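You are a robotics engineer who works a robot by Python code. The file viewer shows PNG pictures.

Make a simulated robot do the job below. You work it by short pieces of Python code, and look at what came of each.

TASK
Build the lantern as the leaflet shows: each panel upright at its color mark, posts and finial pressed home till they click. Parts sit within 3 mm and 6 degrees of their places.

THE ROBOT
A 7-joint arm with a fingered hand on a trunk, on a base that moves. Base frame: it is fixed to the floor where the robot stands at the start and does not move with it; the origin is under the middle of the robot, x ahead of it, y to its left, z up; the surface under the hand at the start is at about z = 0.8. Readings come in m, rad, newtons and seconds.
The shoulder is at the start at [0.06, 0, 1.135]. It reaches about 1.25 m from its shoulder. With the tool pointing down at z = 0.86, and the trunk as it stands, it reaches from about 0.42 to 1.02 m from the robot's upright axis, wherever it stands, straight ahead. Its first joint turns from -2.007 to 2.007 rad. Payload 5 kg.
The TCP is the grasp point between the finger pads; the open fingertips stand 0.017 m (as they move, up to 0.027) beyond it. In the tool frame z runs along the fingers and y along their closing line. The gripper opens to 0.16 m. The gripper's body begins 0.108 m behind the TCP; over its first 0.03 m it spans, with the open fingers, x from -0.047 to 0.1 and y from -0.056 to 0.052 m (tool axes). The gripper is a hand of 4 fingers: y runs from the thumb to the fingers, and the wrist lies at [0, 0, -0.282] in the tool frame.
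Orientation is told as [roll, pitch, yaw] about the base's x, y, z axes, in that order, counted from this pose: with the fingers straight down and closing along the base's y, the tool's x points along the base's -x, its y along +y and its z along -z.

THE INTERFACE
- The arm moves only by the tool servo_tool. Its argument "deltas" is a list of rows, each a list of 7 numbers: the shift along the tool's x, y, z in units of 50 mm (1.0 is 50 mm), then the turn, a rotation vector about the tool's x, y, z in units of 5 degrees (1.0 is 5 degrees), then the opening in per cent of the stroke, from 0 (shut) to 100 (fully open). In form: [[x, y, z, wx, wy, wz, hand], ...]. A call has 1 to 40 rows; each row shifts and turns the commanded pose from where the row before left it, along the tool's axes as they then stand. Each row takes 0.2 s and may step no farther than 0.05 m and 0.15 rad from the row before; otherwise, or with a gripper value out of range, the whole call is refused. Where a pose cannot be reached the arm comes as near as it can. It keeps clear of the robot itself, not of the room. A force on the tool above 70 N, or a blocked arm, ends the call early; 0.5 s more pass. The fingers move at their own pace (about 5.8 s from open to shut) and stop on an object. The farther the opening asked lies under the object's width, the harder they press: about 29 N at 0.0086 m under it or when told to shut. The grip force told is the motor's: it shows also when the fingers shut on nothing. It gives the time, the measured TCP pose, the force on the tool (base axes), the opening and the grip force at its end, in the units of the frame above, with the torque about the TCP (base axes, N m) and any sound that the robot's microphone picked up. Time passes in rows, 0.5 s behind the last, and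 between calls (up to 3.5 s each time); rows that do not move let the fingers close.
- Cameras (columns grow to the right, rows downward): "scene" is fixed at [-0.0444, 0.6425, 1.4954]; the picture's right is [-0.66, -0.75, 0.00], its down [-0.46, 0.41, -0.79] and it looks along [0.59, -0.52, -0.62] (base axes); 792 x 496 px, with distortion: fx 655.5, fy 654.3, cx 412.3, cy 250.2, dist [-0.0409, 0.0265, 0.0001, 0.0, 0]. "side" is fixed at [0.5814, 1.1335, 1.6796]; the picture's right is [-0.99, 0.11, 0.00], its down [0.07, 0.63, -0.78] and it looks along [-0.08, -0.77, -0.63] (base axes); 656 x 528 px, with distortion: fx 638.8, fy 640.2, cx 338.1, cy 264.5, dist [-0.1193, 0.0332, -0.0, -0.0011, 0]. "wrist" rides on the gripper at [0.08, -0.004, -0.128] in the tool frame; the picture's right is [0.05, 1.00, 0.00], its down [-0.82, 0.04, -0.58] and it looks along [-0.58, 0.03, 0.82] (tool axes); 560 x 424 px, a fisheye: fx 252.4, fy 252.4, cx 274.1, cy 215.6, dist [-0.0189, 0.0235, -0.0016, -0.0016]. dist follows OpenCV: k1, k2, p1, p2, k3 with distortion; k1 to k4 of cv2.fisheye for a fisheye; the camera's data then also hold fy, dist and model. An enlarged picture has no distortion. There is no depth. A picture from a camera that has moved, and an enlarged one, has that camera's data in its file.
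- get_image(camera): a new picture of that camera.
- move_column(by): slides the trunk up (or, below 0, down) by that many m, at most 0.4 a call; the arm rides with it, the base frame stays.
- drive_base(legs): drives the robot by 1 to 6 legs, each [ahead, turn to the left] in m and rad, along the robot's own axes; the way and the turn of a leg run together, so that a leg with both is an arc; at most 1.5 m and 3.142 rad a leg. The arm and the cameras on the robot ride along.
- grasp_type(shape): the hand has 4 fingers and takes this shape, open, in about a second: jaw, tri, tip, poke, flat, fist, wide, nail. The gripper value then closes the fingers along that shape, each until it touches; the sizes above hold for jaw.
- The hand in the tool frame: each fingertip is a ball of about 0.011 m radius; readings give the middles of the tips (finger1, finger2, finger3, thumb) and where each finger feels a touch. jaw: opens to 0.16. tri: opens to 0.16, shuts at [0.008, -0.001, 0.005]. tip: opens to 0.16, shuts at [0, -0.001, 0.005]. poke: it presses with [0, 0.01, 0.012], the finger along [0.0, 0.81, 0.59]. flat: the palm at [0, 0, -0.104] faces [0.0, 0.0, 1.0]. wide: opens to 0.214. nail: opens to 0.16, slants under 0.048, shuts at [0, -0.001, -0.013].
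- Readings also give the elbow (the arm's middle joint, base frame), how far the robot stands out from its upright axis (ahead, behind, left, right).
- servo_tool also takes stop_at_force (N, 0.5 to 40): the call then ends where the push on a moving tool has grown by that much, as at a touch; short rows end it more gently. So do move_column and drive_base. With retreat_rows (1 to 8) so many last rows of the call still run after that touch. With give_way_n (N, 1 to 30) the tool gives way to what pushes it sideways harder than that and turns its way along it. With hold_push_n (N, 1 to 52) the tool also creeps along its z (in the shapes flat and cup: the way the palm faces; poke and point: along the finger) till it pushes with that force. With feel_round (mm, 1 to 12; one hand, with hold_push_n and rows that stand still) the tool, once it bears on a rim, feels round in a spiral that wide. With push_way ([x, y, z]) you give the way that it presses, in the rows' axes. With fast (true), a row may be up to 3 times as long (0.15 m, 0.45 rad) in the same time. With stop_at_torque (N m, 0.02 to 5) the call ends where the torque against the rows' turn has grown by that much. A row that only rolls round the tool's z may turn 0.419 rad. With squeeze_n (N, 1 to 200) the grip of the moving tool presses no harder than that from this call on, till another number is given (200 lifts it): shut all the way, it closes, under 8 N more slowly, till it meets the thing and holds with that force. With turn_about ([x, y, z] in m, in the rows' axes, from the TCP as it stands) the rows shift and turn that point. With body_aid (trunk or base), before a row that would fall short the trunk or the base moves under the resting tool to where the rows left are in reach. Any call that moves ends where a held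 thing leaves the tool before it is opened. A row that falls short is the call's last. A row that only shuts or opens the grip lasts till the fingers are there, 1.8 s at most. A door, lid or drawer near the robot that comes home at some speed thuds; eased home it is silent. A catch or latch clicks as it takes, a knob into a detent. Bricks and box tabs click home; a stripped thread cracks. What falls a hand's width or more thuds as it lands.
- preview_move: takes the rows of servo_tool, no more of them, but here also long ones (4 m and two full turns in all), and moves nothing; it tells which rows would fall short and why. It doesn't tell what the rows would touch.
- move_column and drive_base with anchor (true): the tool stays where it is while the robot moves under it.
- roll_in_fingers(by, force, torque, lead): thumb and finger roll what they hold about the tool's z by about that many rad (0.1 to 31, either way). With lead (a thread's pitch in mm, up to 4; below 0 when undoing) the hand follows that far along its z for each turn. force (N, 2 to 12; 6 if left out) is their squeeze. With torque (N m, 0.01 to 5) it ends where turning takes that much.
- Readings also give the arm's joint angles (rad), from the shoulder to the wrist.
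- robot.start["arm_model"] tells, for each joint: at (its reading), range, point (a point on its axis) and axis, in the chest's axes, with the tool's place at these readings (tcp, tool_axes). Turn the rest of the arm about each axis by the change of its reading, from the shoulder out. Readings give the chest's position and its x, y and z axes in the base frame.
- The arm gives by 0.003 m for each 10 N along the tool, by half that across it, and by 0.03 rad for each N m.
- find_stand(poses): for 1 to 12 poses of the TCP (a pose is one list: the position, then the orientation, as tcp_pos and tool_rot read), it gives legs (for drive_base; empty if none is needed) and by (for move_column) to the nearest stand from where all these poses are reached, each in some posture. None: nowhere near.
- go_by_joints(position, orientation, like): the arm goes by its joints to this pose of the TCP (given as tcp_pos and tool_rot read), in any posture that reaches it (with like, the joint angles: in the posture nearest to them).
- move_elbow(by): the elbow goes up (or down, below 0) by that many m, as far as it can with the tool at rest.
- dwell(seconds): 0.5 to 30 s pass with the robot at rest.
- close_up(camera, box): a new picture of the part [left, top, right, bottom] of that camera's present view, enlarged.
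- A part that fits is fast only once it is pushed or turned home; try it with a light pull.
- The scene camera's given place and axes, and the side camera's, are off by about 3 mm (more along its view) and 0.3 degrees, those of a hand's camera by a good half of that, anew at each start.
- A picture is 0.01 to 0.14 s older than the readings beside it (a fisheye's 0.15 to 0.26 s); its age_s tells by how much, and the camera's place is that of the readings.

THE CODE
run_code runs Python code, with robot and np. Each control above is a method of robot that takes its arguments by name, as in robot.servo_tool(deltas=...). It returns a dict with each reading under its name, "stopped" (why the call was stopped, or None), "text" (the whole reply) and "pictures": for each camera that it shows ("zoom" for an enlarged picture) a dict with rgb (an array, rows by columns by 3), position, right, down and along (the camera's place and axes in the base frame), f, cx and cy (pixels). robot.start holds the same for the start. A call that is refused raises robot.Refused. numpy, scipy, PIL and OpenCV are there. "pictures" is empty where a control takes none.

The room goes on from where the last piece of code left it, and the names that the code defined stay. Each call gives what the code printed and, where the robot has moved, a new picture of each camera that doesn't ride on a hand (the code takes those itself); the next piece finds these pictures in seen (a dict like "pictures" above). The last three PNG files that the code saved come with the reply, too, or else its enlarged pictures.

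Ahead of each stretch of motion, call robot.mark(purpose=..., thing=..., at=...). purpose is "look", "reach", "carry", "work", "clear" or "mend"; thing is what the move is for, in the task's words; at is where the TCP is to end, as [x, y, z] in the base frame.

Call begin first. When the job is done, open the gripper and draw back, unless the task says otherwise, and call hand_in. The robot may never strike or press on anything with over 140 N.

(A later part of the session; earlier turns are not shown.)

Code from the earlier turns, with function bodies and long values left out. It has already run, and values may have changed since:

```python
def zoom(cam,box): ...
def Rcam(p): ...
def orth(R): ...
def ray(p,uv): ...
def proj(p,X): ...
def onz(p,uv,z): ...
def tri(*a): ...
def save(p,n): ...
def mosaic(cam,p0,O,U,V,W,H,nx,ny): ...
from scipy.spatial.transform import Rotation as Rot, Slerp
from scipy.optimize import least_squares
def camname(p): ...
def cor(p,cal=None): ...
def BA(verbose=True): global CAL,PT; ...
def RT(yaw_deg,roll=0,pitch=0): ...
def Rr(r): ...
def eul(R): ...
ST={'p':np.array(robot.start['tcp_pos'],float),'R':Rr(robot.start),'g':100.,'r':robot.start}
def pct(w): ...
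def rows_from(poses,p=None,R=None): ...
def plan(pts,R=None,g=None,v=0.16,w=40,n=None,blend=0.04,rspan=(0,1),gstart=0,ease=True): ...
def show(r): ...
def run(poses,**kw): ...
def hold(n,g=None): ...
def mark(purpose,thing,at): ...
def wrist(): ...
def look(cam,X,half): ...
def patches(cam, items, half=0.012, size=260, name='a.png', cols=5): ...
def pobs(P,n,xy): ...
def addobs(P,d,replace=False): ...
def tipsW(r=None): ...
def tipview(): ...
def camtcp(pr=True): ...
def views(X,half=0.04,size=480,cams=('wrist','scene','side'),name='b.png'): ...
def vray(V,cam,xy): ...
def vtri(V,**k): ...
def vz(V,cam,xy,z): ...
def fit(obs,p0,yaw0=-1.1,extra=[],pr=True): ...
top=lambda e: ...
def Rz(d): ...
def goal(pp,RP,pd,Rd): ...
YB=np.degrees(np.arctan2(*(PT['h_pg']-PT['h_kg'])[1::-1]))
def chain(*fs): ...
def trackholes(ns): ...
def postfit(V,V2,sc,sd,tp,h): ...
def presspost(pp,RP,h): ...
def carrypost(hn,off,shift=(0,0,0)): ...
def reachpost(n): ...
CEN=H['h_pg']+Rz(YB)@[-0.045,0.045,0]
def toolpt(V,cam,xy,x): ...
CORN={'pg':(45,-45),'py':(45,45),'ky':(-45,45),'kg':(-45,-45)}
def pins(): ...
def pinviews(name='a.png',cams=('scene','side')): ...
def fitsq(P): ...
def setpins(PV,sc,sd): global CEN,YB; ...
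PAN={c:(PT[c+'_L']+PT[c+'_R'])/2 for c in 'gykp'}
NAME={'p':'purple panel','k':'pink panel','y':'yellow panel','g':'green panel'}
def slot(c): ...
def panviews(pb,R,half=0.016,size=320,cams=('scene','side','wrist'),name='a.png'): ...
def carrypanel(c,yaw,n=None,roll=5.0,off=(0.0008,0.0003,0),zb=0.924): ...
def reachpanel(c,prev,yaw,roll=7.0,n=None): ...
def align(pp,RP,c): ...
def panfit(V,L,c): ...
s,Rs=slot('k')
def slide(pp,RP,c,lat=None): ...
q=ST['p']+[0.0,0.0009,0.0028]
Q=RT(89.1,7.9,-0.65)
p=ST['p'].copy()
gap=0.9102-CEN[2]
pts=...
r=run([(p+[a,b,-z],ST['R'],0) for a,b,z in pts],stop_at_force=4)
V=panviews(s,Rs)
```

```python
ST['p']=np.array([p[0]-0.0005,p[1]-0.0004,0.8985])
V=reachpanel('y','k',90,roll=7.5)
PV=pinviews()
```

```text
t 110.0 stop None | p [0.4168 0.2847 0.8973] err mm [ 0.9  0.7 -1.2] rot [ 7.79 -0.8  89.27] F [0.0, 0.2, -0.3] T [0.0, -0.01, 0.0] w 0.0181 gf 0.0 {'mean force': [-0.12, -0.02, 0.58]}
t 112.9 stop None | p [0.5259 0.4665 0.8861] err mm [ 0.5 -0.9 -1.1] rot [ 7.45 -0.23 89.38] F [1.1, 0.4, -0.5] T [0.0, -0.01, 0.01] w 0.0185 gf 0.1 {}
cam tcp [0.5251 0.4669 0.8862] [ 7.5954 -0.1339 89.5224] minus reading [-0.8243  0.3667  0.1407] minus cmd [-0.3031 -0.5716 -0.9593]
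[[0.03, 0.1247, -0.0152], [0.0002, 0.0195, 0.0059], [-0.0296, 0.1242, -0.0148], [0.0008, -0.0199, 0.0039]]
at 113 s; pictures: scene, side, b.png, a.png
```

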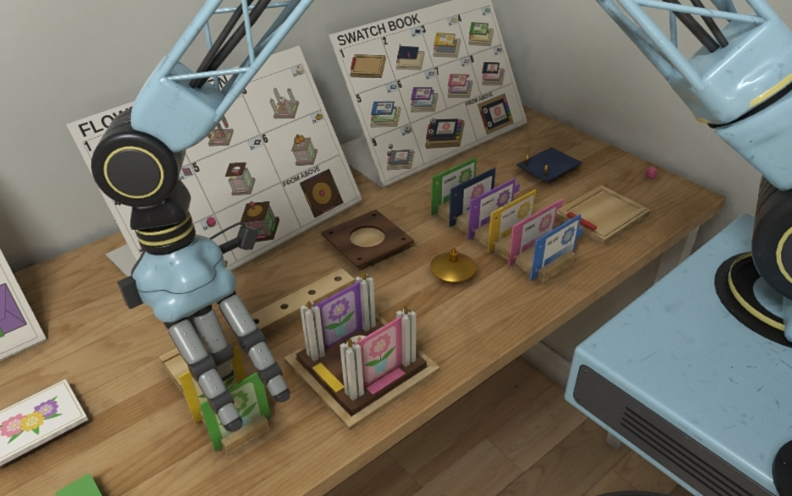

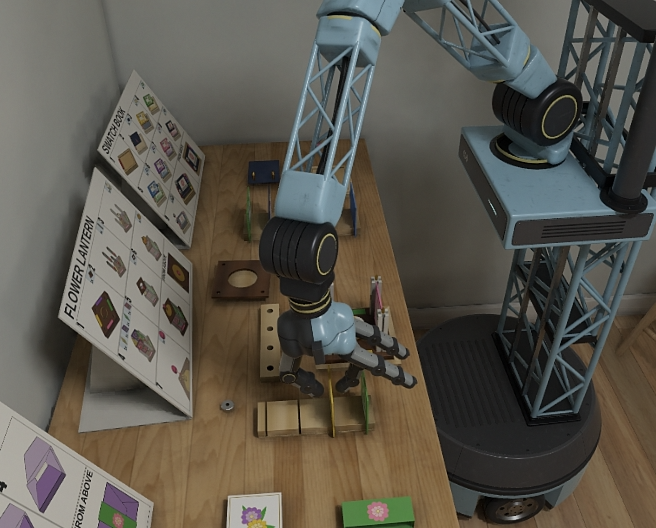

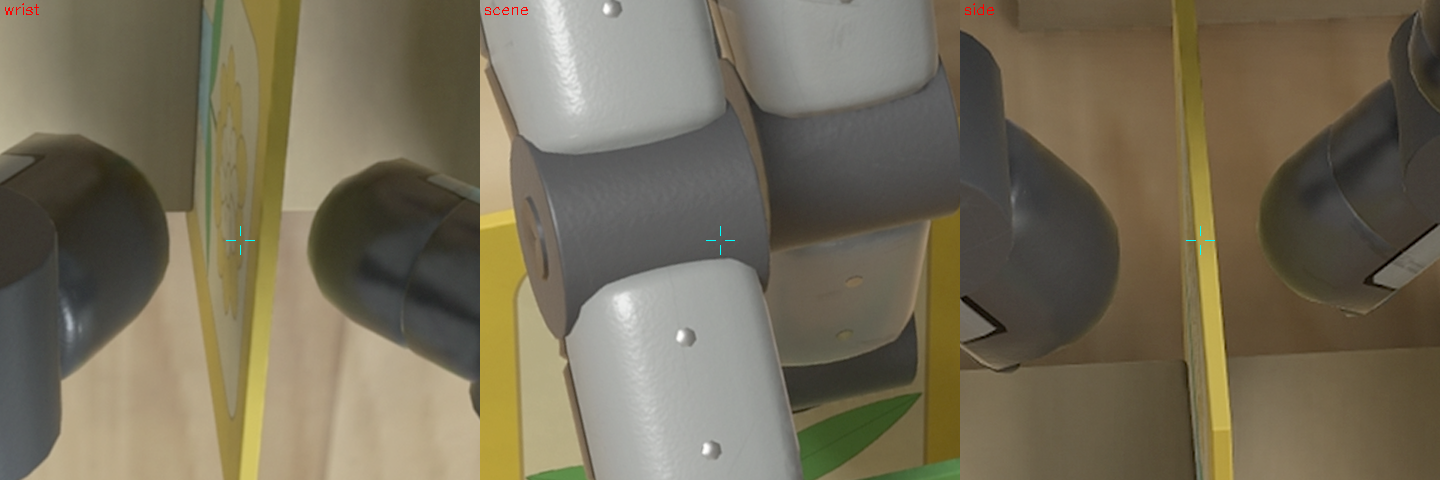

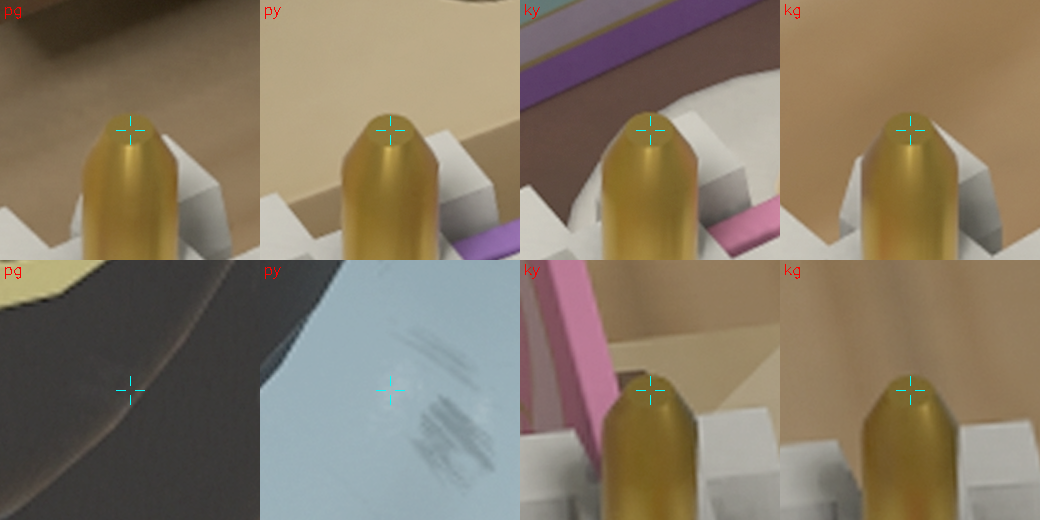

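```python
q=ST['p']+[-0.0012,0,0]
r=run([(q,ST['R'],ST['g']),(q,ST['R'],0)],squeeze_n=15);camtcp();print(r['fingertips'])
V=carrypanel('y',0,n=20,roll=7.5,off=np.array([0.0008,0.0003,0.0015]),zb=0.923)
```

```text
t 114.8 stop None | p [0.5249 0.4673 0.8853] err mm [ 0.7 -0.1 -1.9] rot [ 7.45 -0.34 89.38] F [-0.9, 0.4, -0.2] T [0.02, -0.02, -0.02] w 0.0 gf 15.0 {'touch': [None, [-0.0002, 0.0014, 0.0055], None, [-0.0011, -0.0008, 0.0036]]}
cam tcp [0.5254 0.4659 0.8866] [ 7.6033 -0.2855 89.4848] minus reading [ 0.5143 -1.3861  1.2573] minus cmd [ 1.2355 -1.5244 -0.6427]
[[0.0303, 0.1139, -0.0062], [0.0004, 0.0091, 0.0051], [-0.0298, 0.113, -0.0048], [-0.0002, -0.0105, 0.0032]]
t 120.0 stop None | p [0.4637 0.3259 1.0014] err mm [ 1.4 -1.4 -2.1] rot [ 7.51  0.23 -0.57] F [0.9, 0.2, -1.0] T [0.02, 0.01, 0.01] w 0.0 gf 15.1 {'touch': [None, [-0.0005, 0.001, 0.005], None, [-0.0002, -0.001, 0.0039]]}
cam tcp [0.4641 0.3265 1.003 ] [ 7.6851  0.1709 -0.6759] minus reading [0.3658 0.5505 1.6465] minus cmd [ 1.7667 -0.847  -0.4535]
[[0.0296, 0.0944, 0.004], [0.0004, 0.0091, 0.0051], [-0.0301, 0.0967, 0.0045], [-0.0002, -0.0105, 0.0032]]
at 120 s; pictures: scene, side, a.png
```

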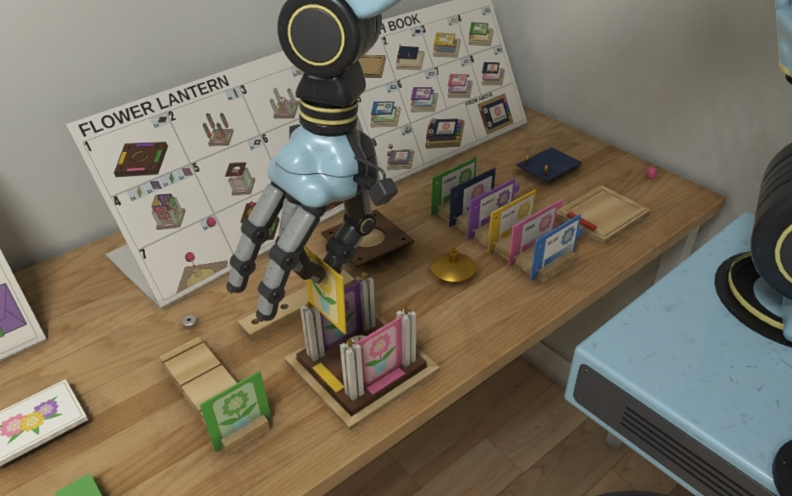

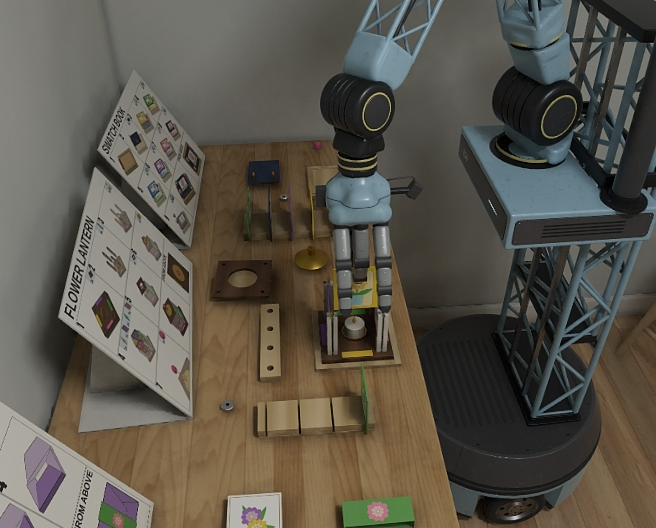

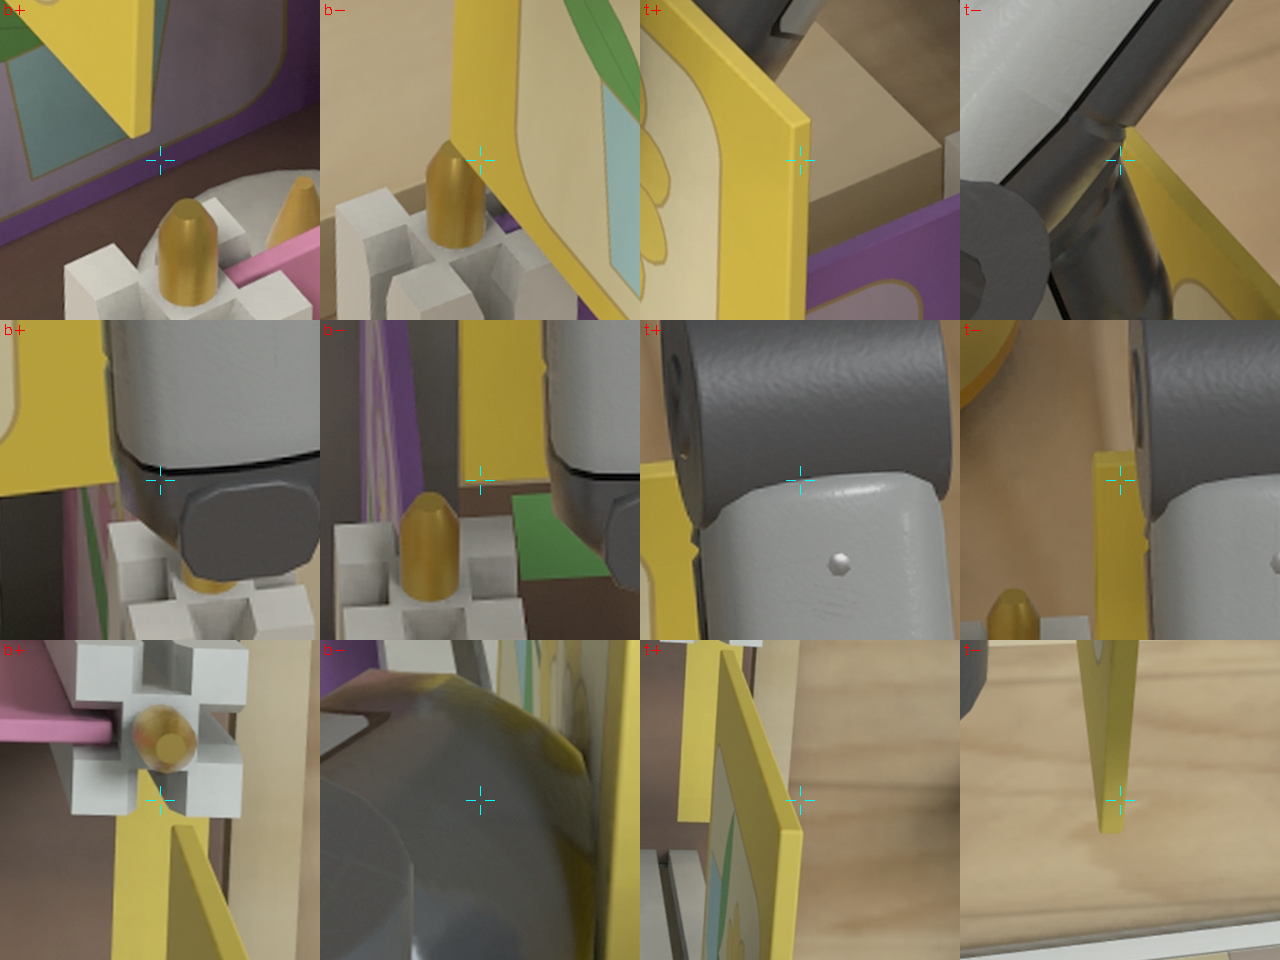

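```python
ZT=0.9092
def wreg(V,key,post,cs):
    X=np.mean([vz(V,key,c,ZT) for c in cs],0);d=np.r_[pins()[post][:2],ZT]-X;print('wrist shift mm',d*1000);return d
def panfit(V,L,c,wd=np.zeros(3)):
    s,Rs=slot(c);rs=[]
    for k,xy,f in L:
        o,d=vray(V,k,xy)
        rs.append((o+(wd if k.startswith('wrist') else 0),d,np.array([1.15*f,39.9 if k[-1]=='+' else -39.9,88.0 if k[-2]=='t' else 0])/1000))
    def res(x):
        R=Rs@Rot.from_rotvec(x[3:]).as_matrix()
        return np.concatenate([np.cross(d,x[:3]+R@m-o)*1000 for o,d,m in rs])
    so=least_squares(res,np.r_[s[:2],0.92,0,0,0],x_scale=1e-3);pp=so.x[:3];RP=Rs@Rot.from_rotvec(so.x[3:]).as_matrix()
    print('in slot frame mm',Rs.T@(pp-s)*1000,'deg',np.degrees(so.x[3:]),'res',np.round(np.linalg.norm(so.fun.reshape(-1,3),axis=1),2));return pp,RP
wd=wreg(V,'wristb+','ky',[(76,645),(247,650),(241,817),(72,813)])
Lf=[('sceneb+',(141.5,134),0),('sceneb-',(451,141),1),('scenet+',(801,123),0),('scenet-',(1131,127),-1),('sideb-',(461,483),1),('sidet-',(1095,453),-1)]
panfit(V,Lf,'y')
pp,RP=panfit(V,Lf+[('wristb+',(183,826),0),('wristt+',(792,831),0),('wristt-',(1111,833),0)],'y',wd)
```

```text
wrist shift mm [-0.4263 -1.158   0.    ]
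in slot frame mm [  0.9887  -1.9241 105.8727] deg [ 0.3093 -1.6045  0.1839] res [0.26 0.07 0.16 0.23 0.07 0.24]
in slot frame mm [  0.9568  -1.9717 105.6831] deg [ 0.3314 -1.8194  0.0849] res [0.34 0.12 0.26 0.28 0.04 0.39 0.13 0.28 0.34]
at 120 s; pictures: none, as the robot has not moved
```

```python
def leanin(pp,RP,c,sg=1):
    s,Rs=slot(c);top=ZT-s[2];z0=(pp[2]-ZT)*1000
    way=[(0.3,z0-2.5,0.9),(0.8,8.5,1.8),(1.0,5,2),(1.0,2.2,2),(1.0,0.2,2),(0.1,-0.5,2),(-0.8,-1.3,2),(-0.9,-3,2),(-0.5,-6,1.7),(0,-10,1.2),(0,-14.5,0.7),(0,-19,0.3)]
    way+=[(0,z,0) for z in np.linspace(-24,-top*1000+2,14)]+[(0,-top*1000-1.0,0)]
    poses=[]
    for u,z,tl in way:
        q,Q=goal(pp,RP,s+Rs@[0,sg*u/1000,top+z/1000],Rs@Rot.from_euler('x',sg*tl,degrees=True).as_matrix());poses.append((q,Q,0))
    mark('carry',NAME[c],poses[-1][0])
    r=run(poses,stop_at_force=4)
    if r['stopped']:
        k=int(np.argmin([abs(a[0][2]-r['tcp_pos'][2]-0.0008) for a in poses]));ST['p'],ST['R']=poses[k][0].copy(),poses[k][1];ST['p'][2]=r['tcp_pos'][2]+0.0008;print('row',k)
    return panviews(s,Rs)
V=leanin(pp,RP,'y',-1)
```

```text
t 125.9 stop None | p [0.462  0.3269 0.8965] err mm [ 2.1 -2.  -0.3] rot [ 5.96 -0.23 -1.03] F [-0.1, 0.3, 1.2] T [-0.01, 0.02, 0.0] w 0.0 gf 15.4 {'touch': [None, [-0.0002, 0.0013, 0.005], None, [0.0, -0.0008, 0.0043]]}
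at 126 s; pictures: scene, side, a.png
```

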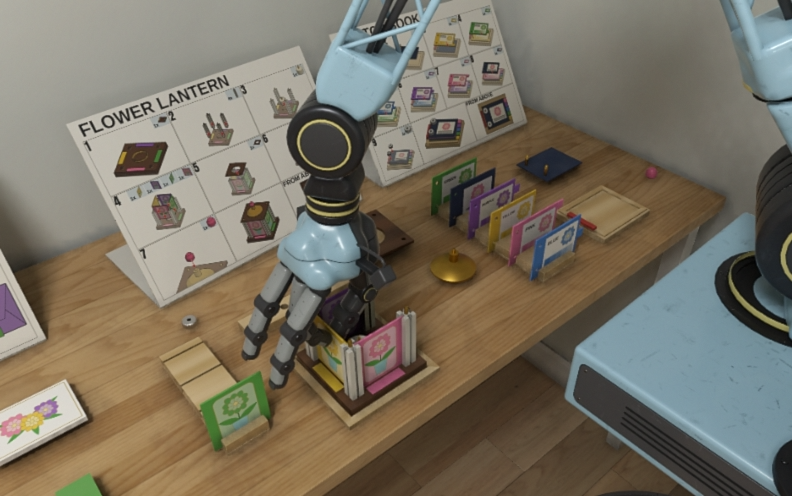

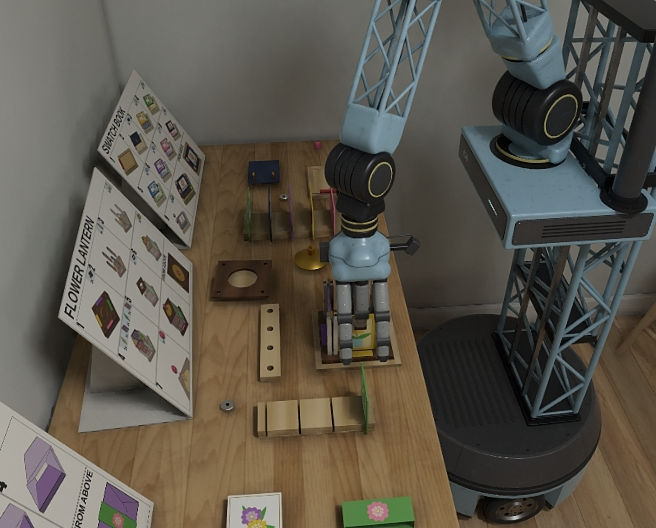

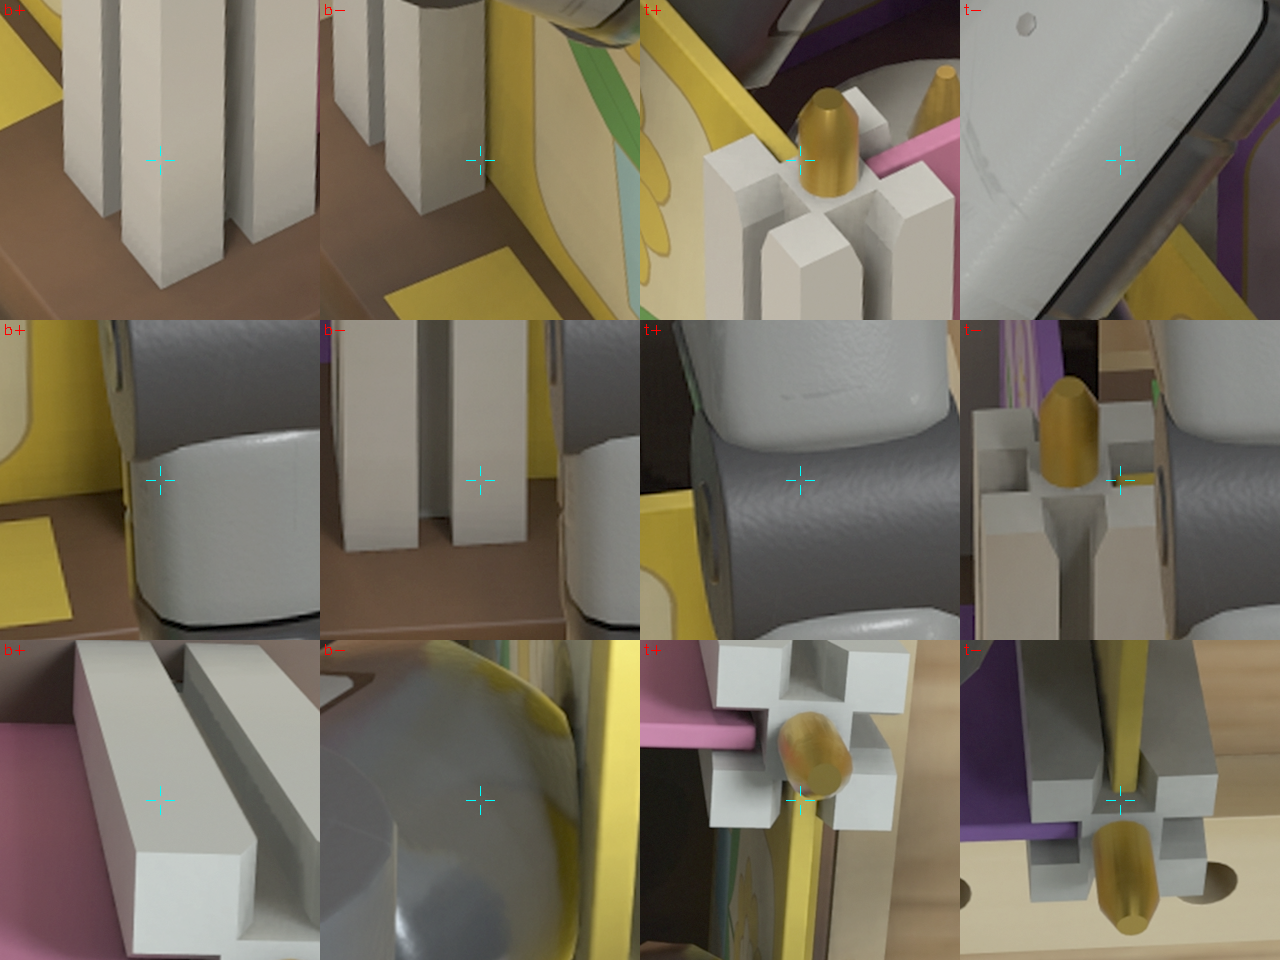

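```python
def reachpanel(c,prev,yaw,roll=7.0,n=None,off=(0.0012,-0.0006,-0.0008)):
    mark('clear',NAME[prev],ST['p']+[0,0,0.05])
    r=run(hold(1,pct(0.017)))
    R=RT(yaw-1.3,roll,0);t=PAN[c]+[0,0,-0.012]-R@[0,0.0008,0.005]-np.array(off);p=ST['p']
    mark('reach',NAME[c],t)
    r=run(plan([[p[0],p[1],0.98],[t[0],t[1],0.975],t],R,blend=0.03,rspan=(0.22,0.76),n=n));camtcp();print(r['fingertips'])
    return views(PAN[c]-[0,0,0.012],0.03)
V=reachpanel('g','y',-90,n=21)
PV=pinviews()
s,Rs=slot('g');p=ST['p']
pl=chain(lambda:plan([p+[0,0,0.022]],n=3,ease=False),lambda:plan([[p[0],p[1],1.025],[s[0],s[1],1.025],[s[0],s[1],1.006]],RT(-180+YB,7,0),blend=0.03,n=22,rspan=(0.3,0.92)),lambda:plan([[s[0],s[1],0.9]],n=4))
print(len(pl),robot.preview_move(deltas=rows_from(pl))['text']);print(ST['r']['joint angles'])
```

```text
t 127.7 stop None | p [0.4619 0.3269 0.896 ] err mm [ 2.  -2.  -0.8] rot [ 5.96 -0.23 -1.03] F [-0.9, 0.8, -0.9] T [0.01, -0.02, 0.02] w 0.0187 gf 0.1 {'mean force': [0.26, 0.05, 0.77]}
t 132.6 stop None | p [0.4704 0.4693 0.888 ] err mm [ 3.6  0.7 -0.8] rot [  6.82  -0.06 -91.1 ] F [0.5, -0.3, -0.7] T [0.05, -0.03, 0.03] w 0.0188 gf 0.0 {}
cam tcp [0.4698 0.4681 0.8884] [  6.9296   0.1078 -91.0631] minus reading [-0.5626 -1.2081  0.3675] minus cmd [ 3.0048 -0.463  -0.3996]
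[[0.0304, 0.125, -0.0147], [0.0001, 0.0193, 0.0059], [-0.0301, 0.1249, -0.016], [-0.0005, -0.0213, 0.0041]]
29 every row is in reach
fingertips at the last pose, as now bent (base frame): [[0.491, 0.115, 0.929], [0.462, 0.219, 0.895], [0.431, 0.116, 0.929], [0.463, 0.258, 0.892]]
[-1.059, 0.592, -0.204, 1.976, 0.038, 0.51, 0.88]
at 133 s; pictures: scene, side, b.png, a.png
```

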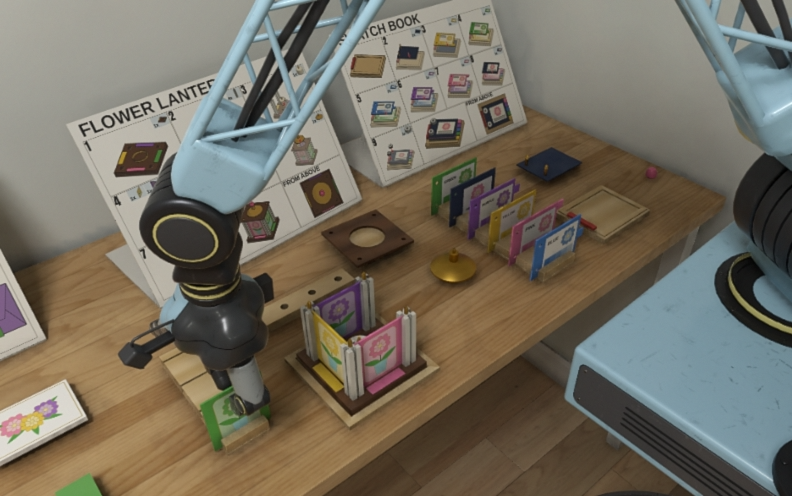

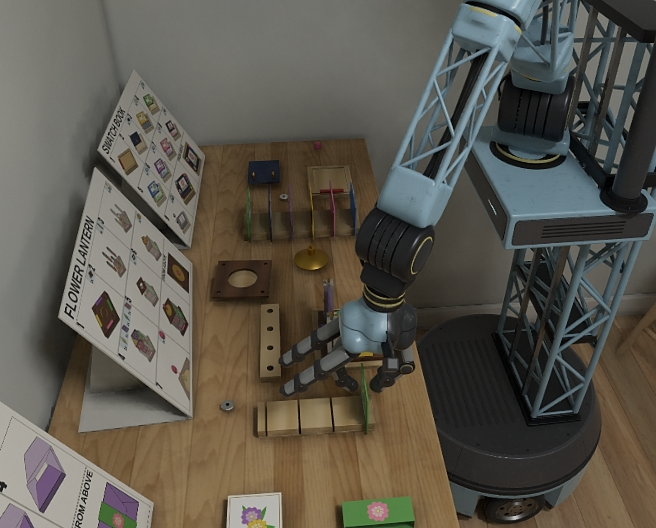

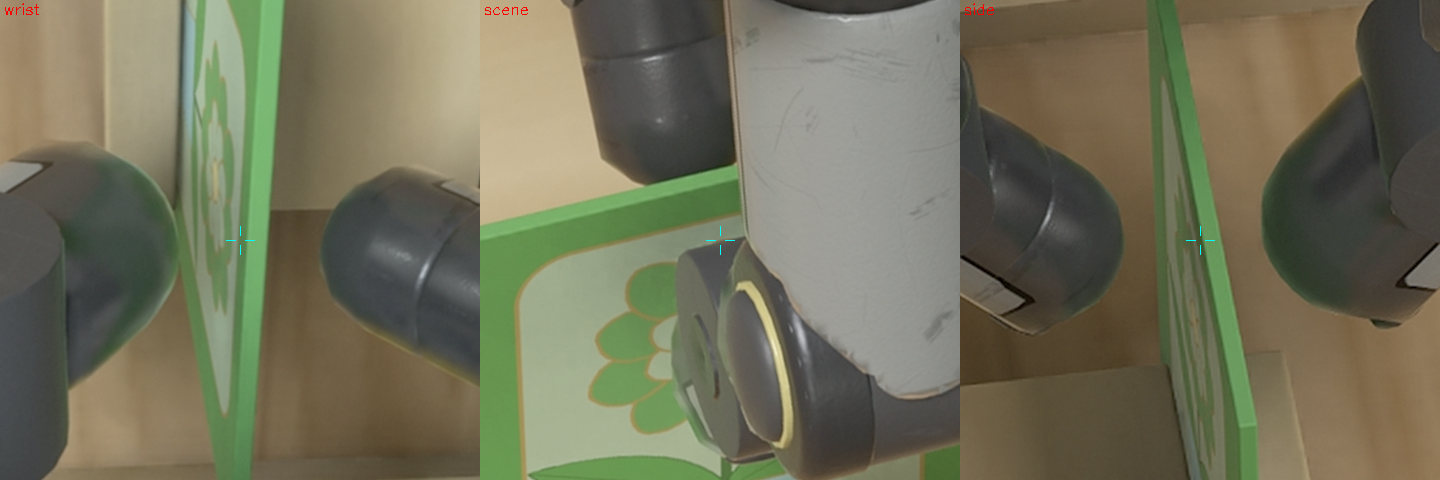

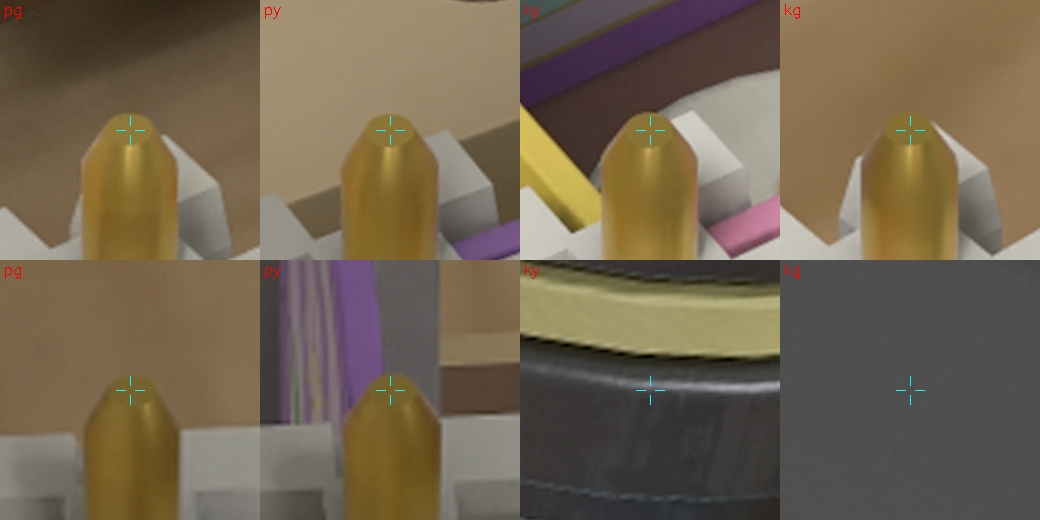

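```python
q=ST['p']+[-0.0009,0,0]
r=run([(q,ST['R'],ST['g']),(q,ST['R'],0)],squeeze_n=15);camtcp();print(r['fingertips'])
V=carrypanel('g',-180,n=22,roll=7.0,off=np.array([0.0021,-0.0018,0.0005]),zb=0.924)
```

```text
t 134.7 stop None | p [0.4676 0.4684 0.8876] err mm [ 1.7 -0.2 -1.2] rot [  6.82  -0.06 -91.1 ] F [-0.2, 0.2, 0.1] T [0.02, 0.0, -0.01] w 0.0005 gf 14.8 {'touch': [None, [-0.0001, 0.0006, 0.004], None, [0.0005, -0.0029, 0.0039]]}
cam tcp [0.4685 0.4692 0.8886] [  7.0243   0.0215 -91.0057] minus reading [0.9238 0.8154 1.0204] minus cmd [ 2.5913  0.6605 -0.1467]
[[0.0309, 0.1089, -0.003], [-0.0002, 0.0095, 0.0054], [-0.0295, 0.1091, -0.0033], [-0.0004, -0.0107, 0.0029]]
t 140.2 stop None | p [0.4618 0.2397 1.0041] err mm [ 2.6  0.3 -1.4] rot [  6.99  -0.34 179.22] F [0.1, 0.0, -0.2] T [0.0, 0.0, 0.02] w 0.0005 gf 15.6 {'touch': [None, [0.0004, 0.0007, 0.004], None, [0.0, -0.0015, 0.0041]]}
cam tcp [0.4611 0.2385 1.0047] [  7.2448  -0.1733 179.1824] minus reading [-0.6614 -1.1692  0.5706] minus cmd [ 1.931  -0.8846 -0.8294]
[[0.0309, 0.0947, 0.0054], [-0.0001, 0.0086, 0.0049], [-0.0302, 0.0944, 0.0036], [-0.0004, -0.0107, 0.0029]]
at 140 s; pictures: scene, side, a.png
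```

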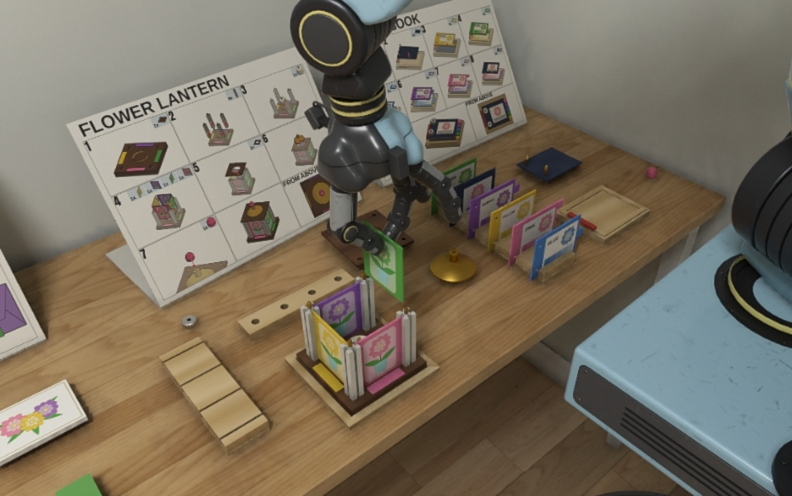

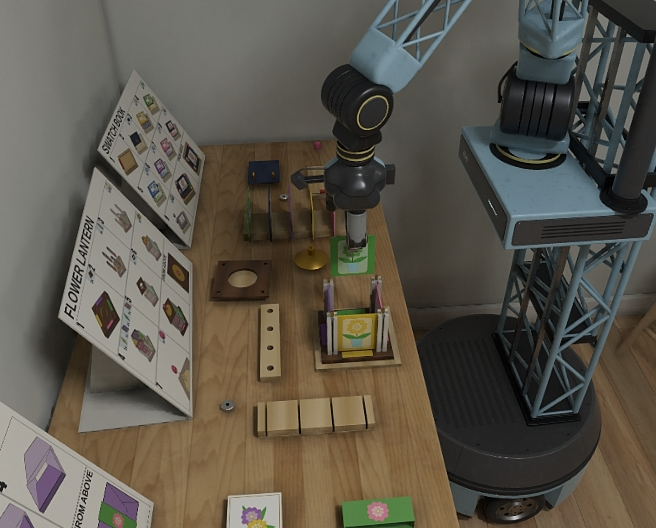

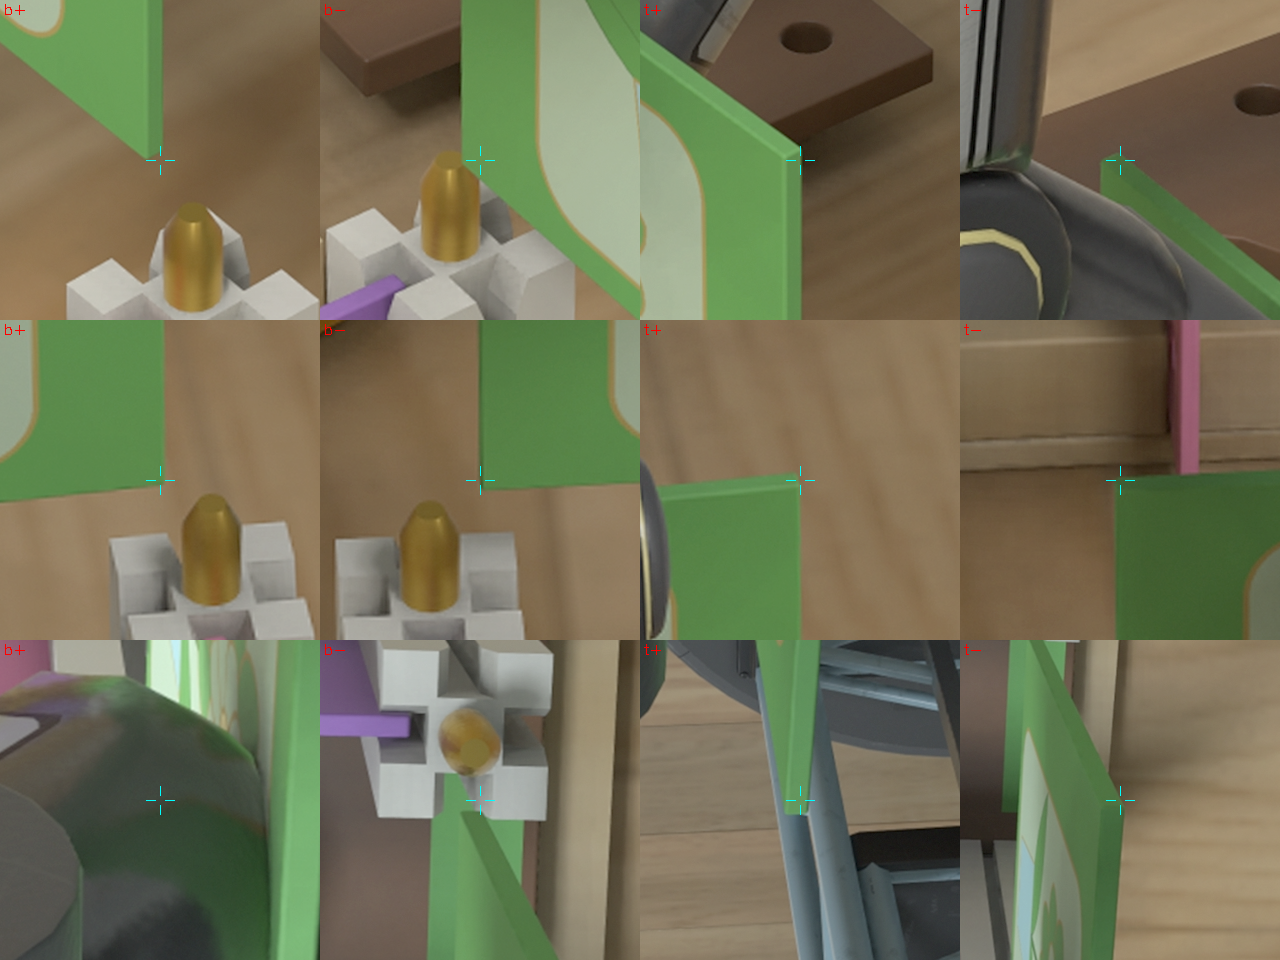

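```python
wd=wreg(V,'wristb-','pg',[(381,650),(553,654),(546,820),(378,816)])
Lf=[('sceneb+',(148,158),1),('sceneb-',(462,161),1),('scenet+',(792,152),0),('scenet-',(1109,157),0),('sideb+',(164,486),1),('sideb-',(481,490),1),('sidet+',(798,480),0),('sidet-',(1114,484),0),('wristb-',(472,812),0),('wristt+',(797,813),0),('wristt-',(1113,807),0)]
pp,RP=panfit(V,Lf,'g',wd)
assert np.linalg.norm((pp-slot('g')[0])[:2])<0.002
V=leanin(pp,RP,'g',1)
```

```text
wrist shift mm [ 1.0882 -0.3793  0.    ]
in slot frame mm [  0.5516  -0.0438 105.3842] deg [ 0.3095 -0.0032  0.1813] res [0.32 0.31 0.24 0.21 0.25 0.16 0.4  0.28 0.31 0.46 0.33]
t 146.6 stop stopped in row 27: the force on the tool changed by as much as was asked; the commanded pose now lies on the row's line, as far along as the tool got | p [0.4609 0.2392 0.8986] err mm [ 2.2  0.3 -0.5] rot [  6.93   0.4  178.93] F [-0.7, 0.7, 1.3] T [0.0, 0.02, 0.01] w 0.0005 gf 14.9 {'touch': [None, [0.0001, 0.001, 0.0039], None, [0.0002, -0.0013, 0.0043]]}
row 26
at 147 s; pictures: scene, side, a.png
```

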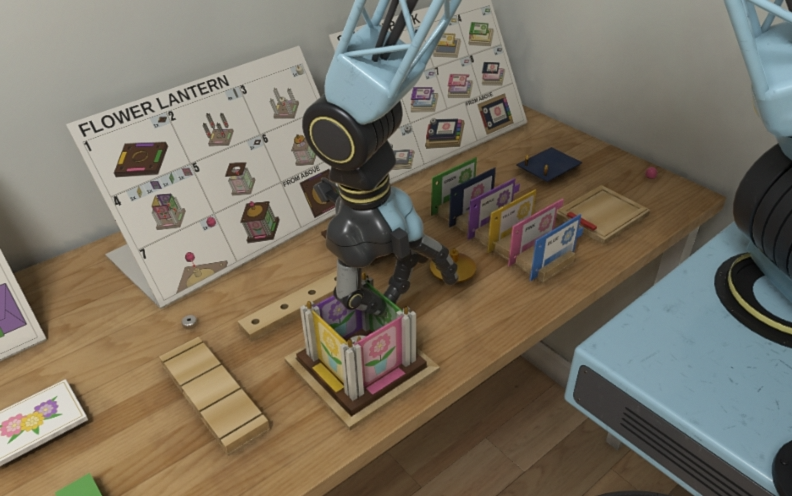

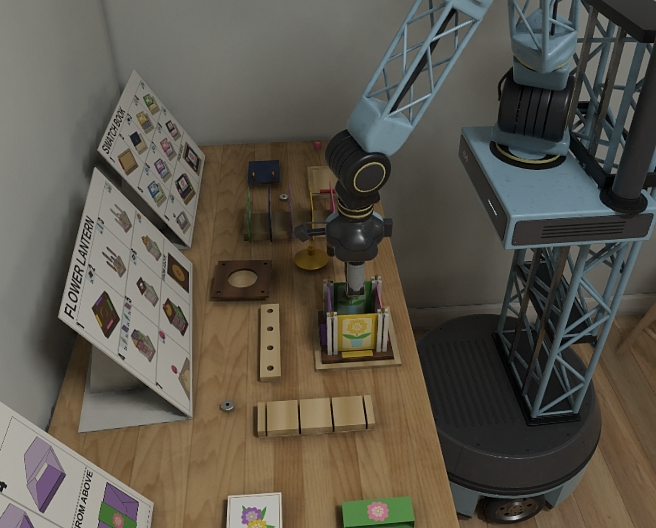

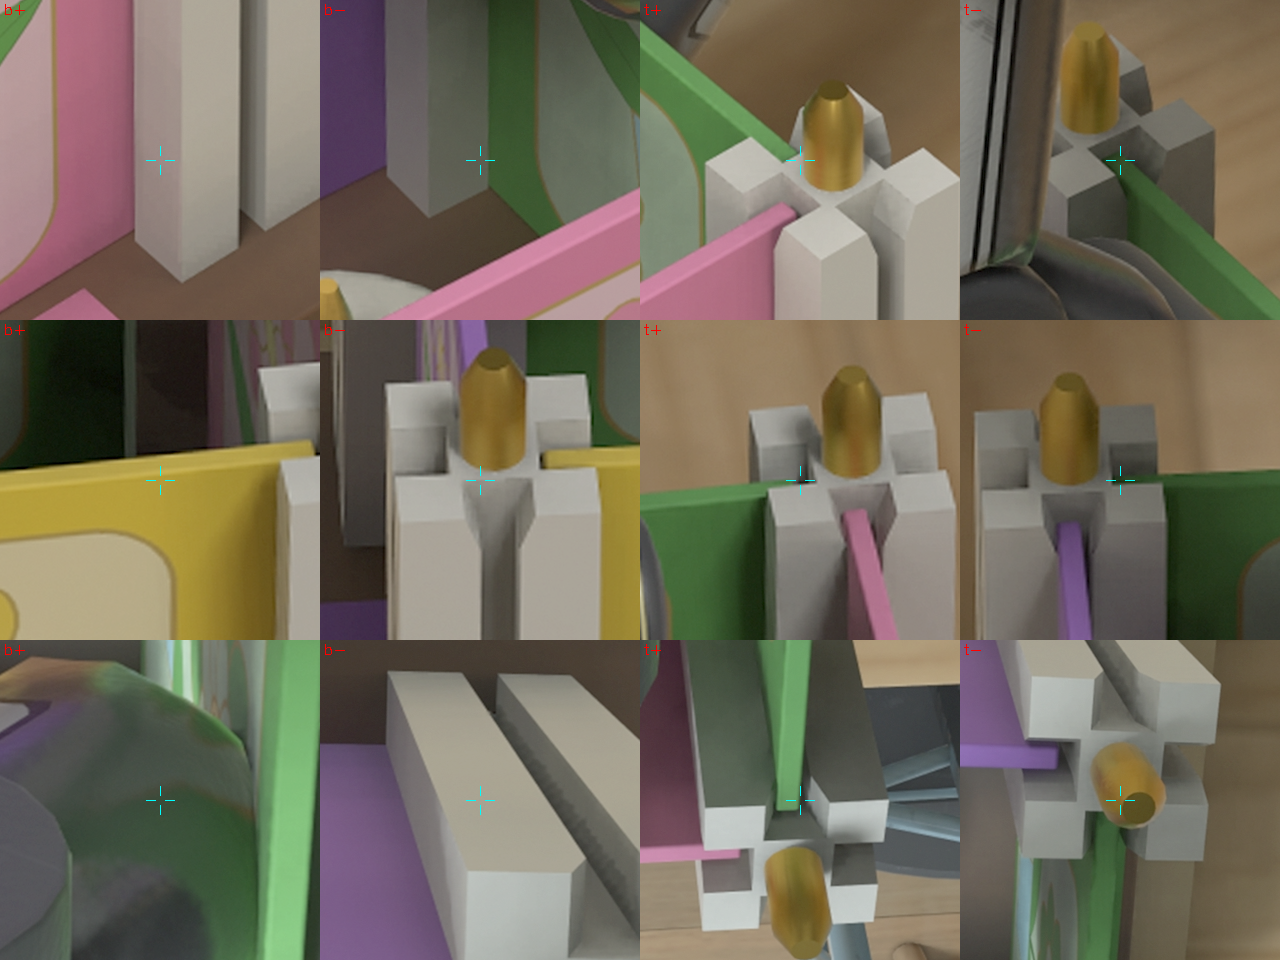

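```python
ex=PT['r_h1']-PT['r_h2'];YR=np.degrees(np.arctan2(ex[1],ex[0]));RC=(PT['r_h1']+PT['r_h2'])/2+Rz(YR)@[0,0.045,0];print(YR,RC,np.linalg.norm(ex),np.linalg.norm(PT['r_c1']-PT['r_c2']))
def roofviews(c,R,half=0.02,size=320,cams=('scene','side','wrist'),name='a.png',k=1.0):
    items={n:c+R@[k*a/1000,k*b/1000,0] for n,(a,b) in CORN.items()}
    out={};ims=[]
    for i,cm in enumerate(cams):
        P=patches(cm,items,half=half,size=size,name=None)
        for n in P: P[n]['c']=P[n]['c']+[0,size*i];out[cm+n]=P[n]
        row=np.zeros((size,4*size,3),np.uint8);im=np.hstack([P[n]['im'] for n in P]);row[:,:im.shape[1]]=im;ims.append(row)
    save(np.vstack(ims),name);return out
VRf=roofviews(RC,Rz(YR),cams=('scene','side'))
VCap=views(PT['cap_pin']-[0,0,0.028],0.045,size=640,cams=('scene','side'))
```

```text
-4.7880534644915995 [0.674  0.1021 0.8224] 0.08990894028812561 0.11598033435414454
at 147 s; pictures: a.png, b.png
```

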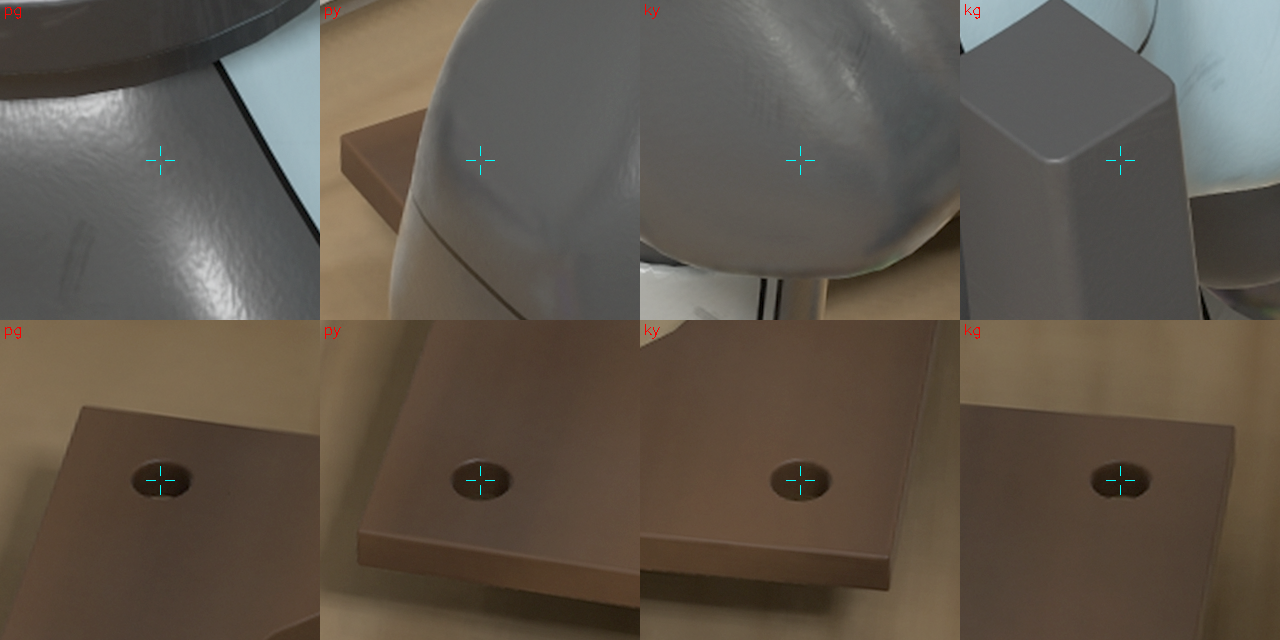

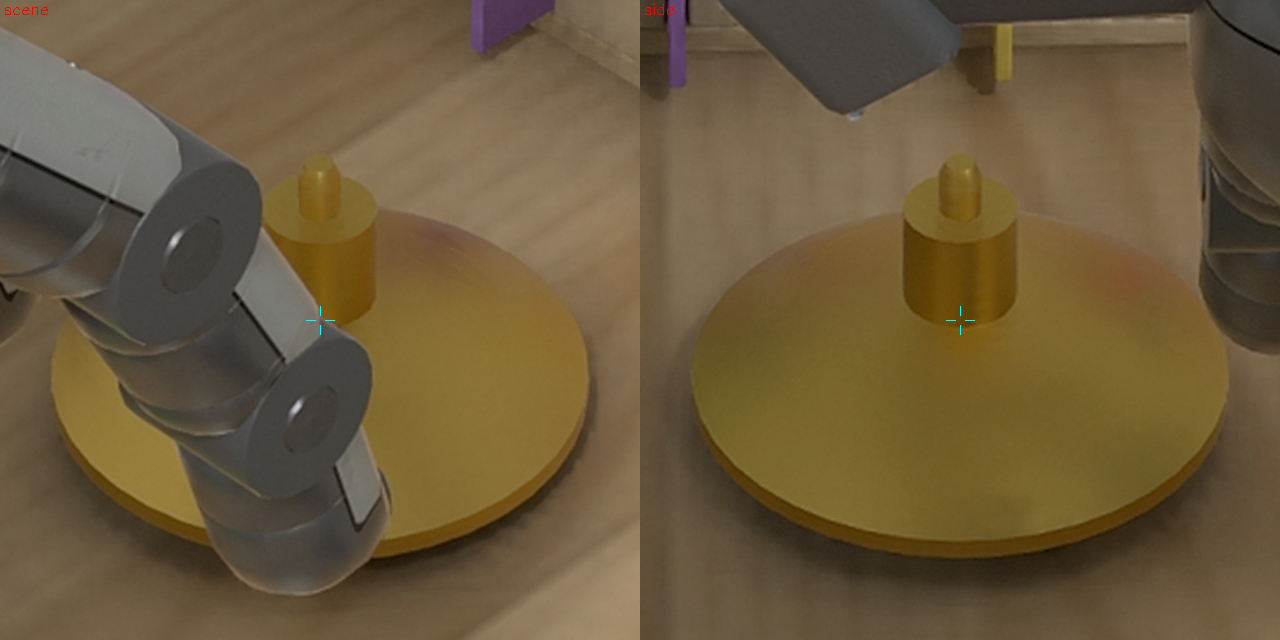

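```python
mark('clear','green panel',ST['p']+[0,0,0.05])
r=run(hold(1,pct(0.017)))
OFF=np.array([0.0021,-0.0004,-0.0006])
R=RT(-180+YR-0.2,0.7,0);t=RC+[0,0,-0.0025]-R@[0,0.0005,0.005]-OFF;p=ST['p']
mark('reach','roof',t)
r=run(plan([[p[0],p[1],0.985],[t[0]-0.02,t[1]+0.01,0.98],[t[0],t[1],0.90],t+[0,0,0.022]],R,pct(0.134),blend=0.035,rspan=(0.2,0.85),gstart=0.18,n=26));camtcp();print(r['fingertips'])
T=tipsW();print(T)
save(tipview(),'b.png')
VRf=roofviews(RC,Rz(YR))
PV=pinviews('c.png')
```

```text
t 148.3 stop None | p [0.4627 0.2388 0.8982] err mm [ 4.  -0.1 -1.2] rot [  6.93   0.4  178.93] F [0.5, 0.6, -0.1] T [0.01, 0.01, 0.01] w 0.0158 gf 0.1 {'mean force': [-0.36, 0.03, 0.44]}
t 154.1 stop None | p [0.6754 0.1023 0.8462] err mm [ 3.4 -0.7 -1.3] rot [  0.4    0.06 175.1 ] F [-0.4, -1.1, -0.5] T [0.0, 0.01, -0.02] w 0.1343 gf 0.1 {}
cam tcp [0.6752 0.1032 0.8455] [  0.3973  -0.007  175.1287] minus reading [-0.2406  0.9499 -0.6594] minus cmd [ 3.2076  0.21   -1.9112]
[[0.0297, 0.1251, -0.0151], [-0.0002, 0.0777, 0.007], [-0.0304, 0.1243, -0.0153], [-0.0006, -0.0796, 0.0038]]
[[ 0.6943 -0.0248  0.8622]
 [ 0.6686  0.0249  0.8397]
 [ 0.6345 -0.0188  0.8623]
 [ 0.6816  0.1816  0.8418]]
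at 154 s; pictures: scene, side, b.png, a.png, c.png
```

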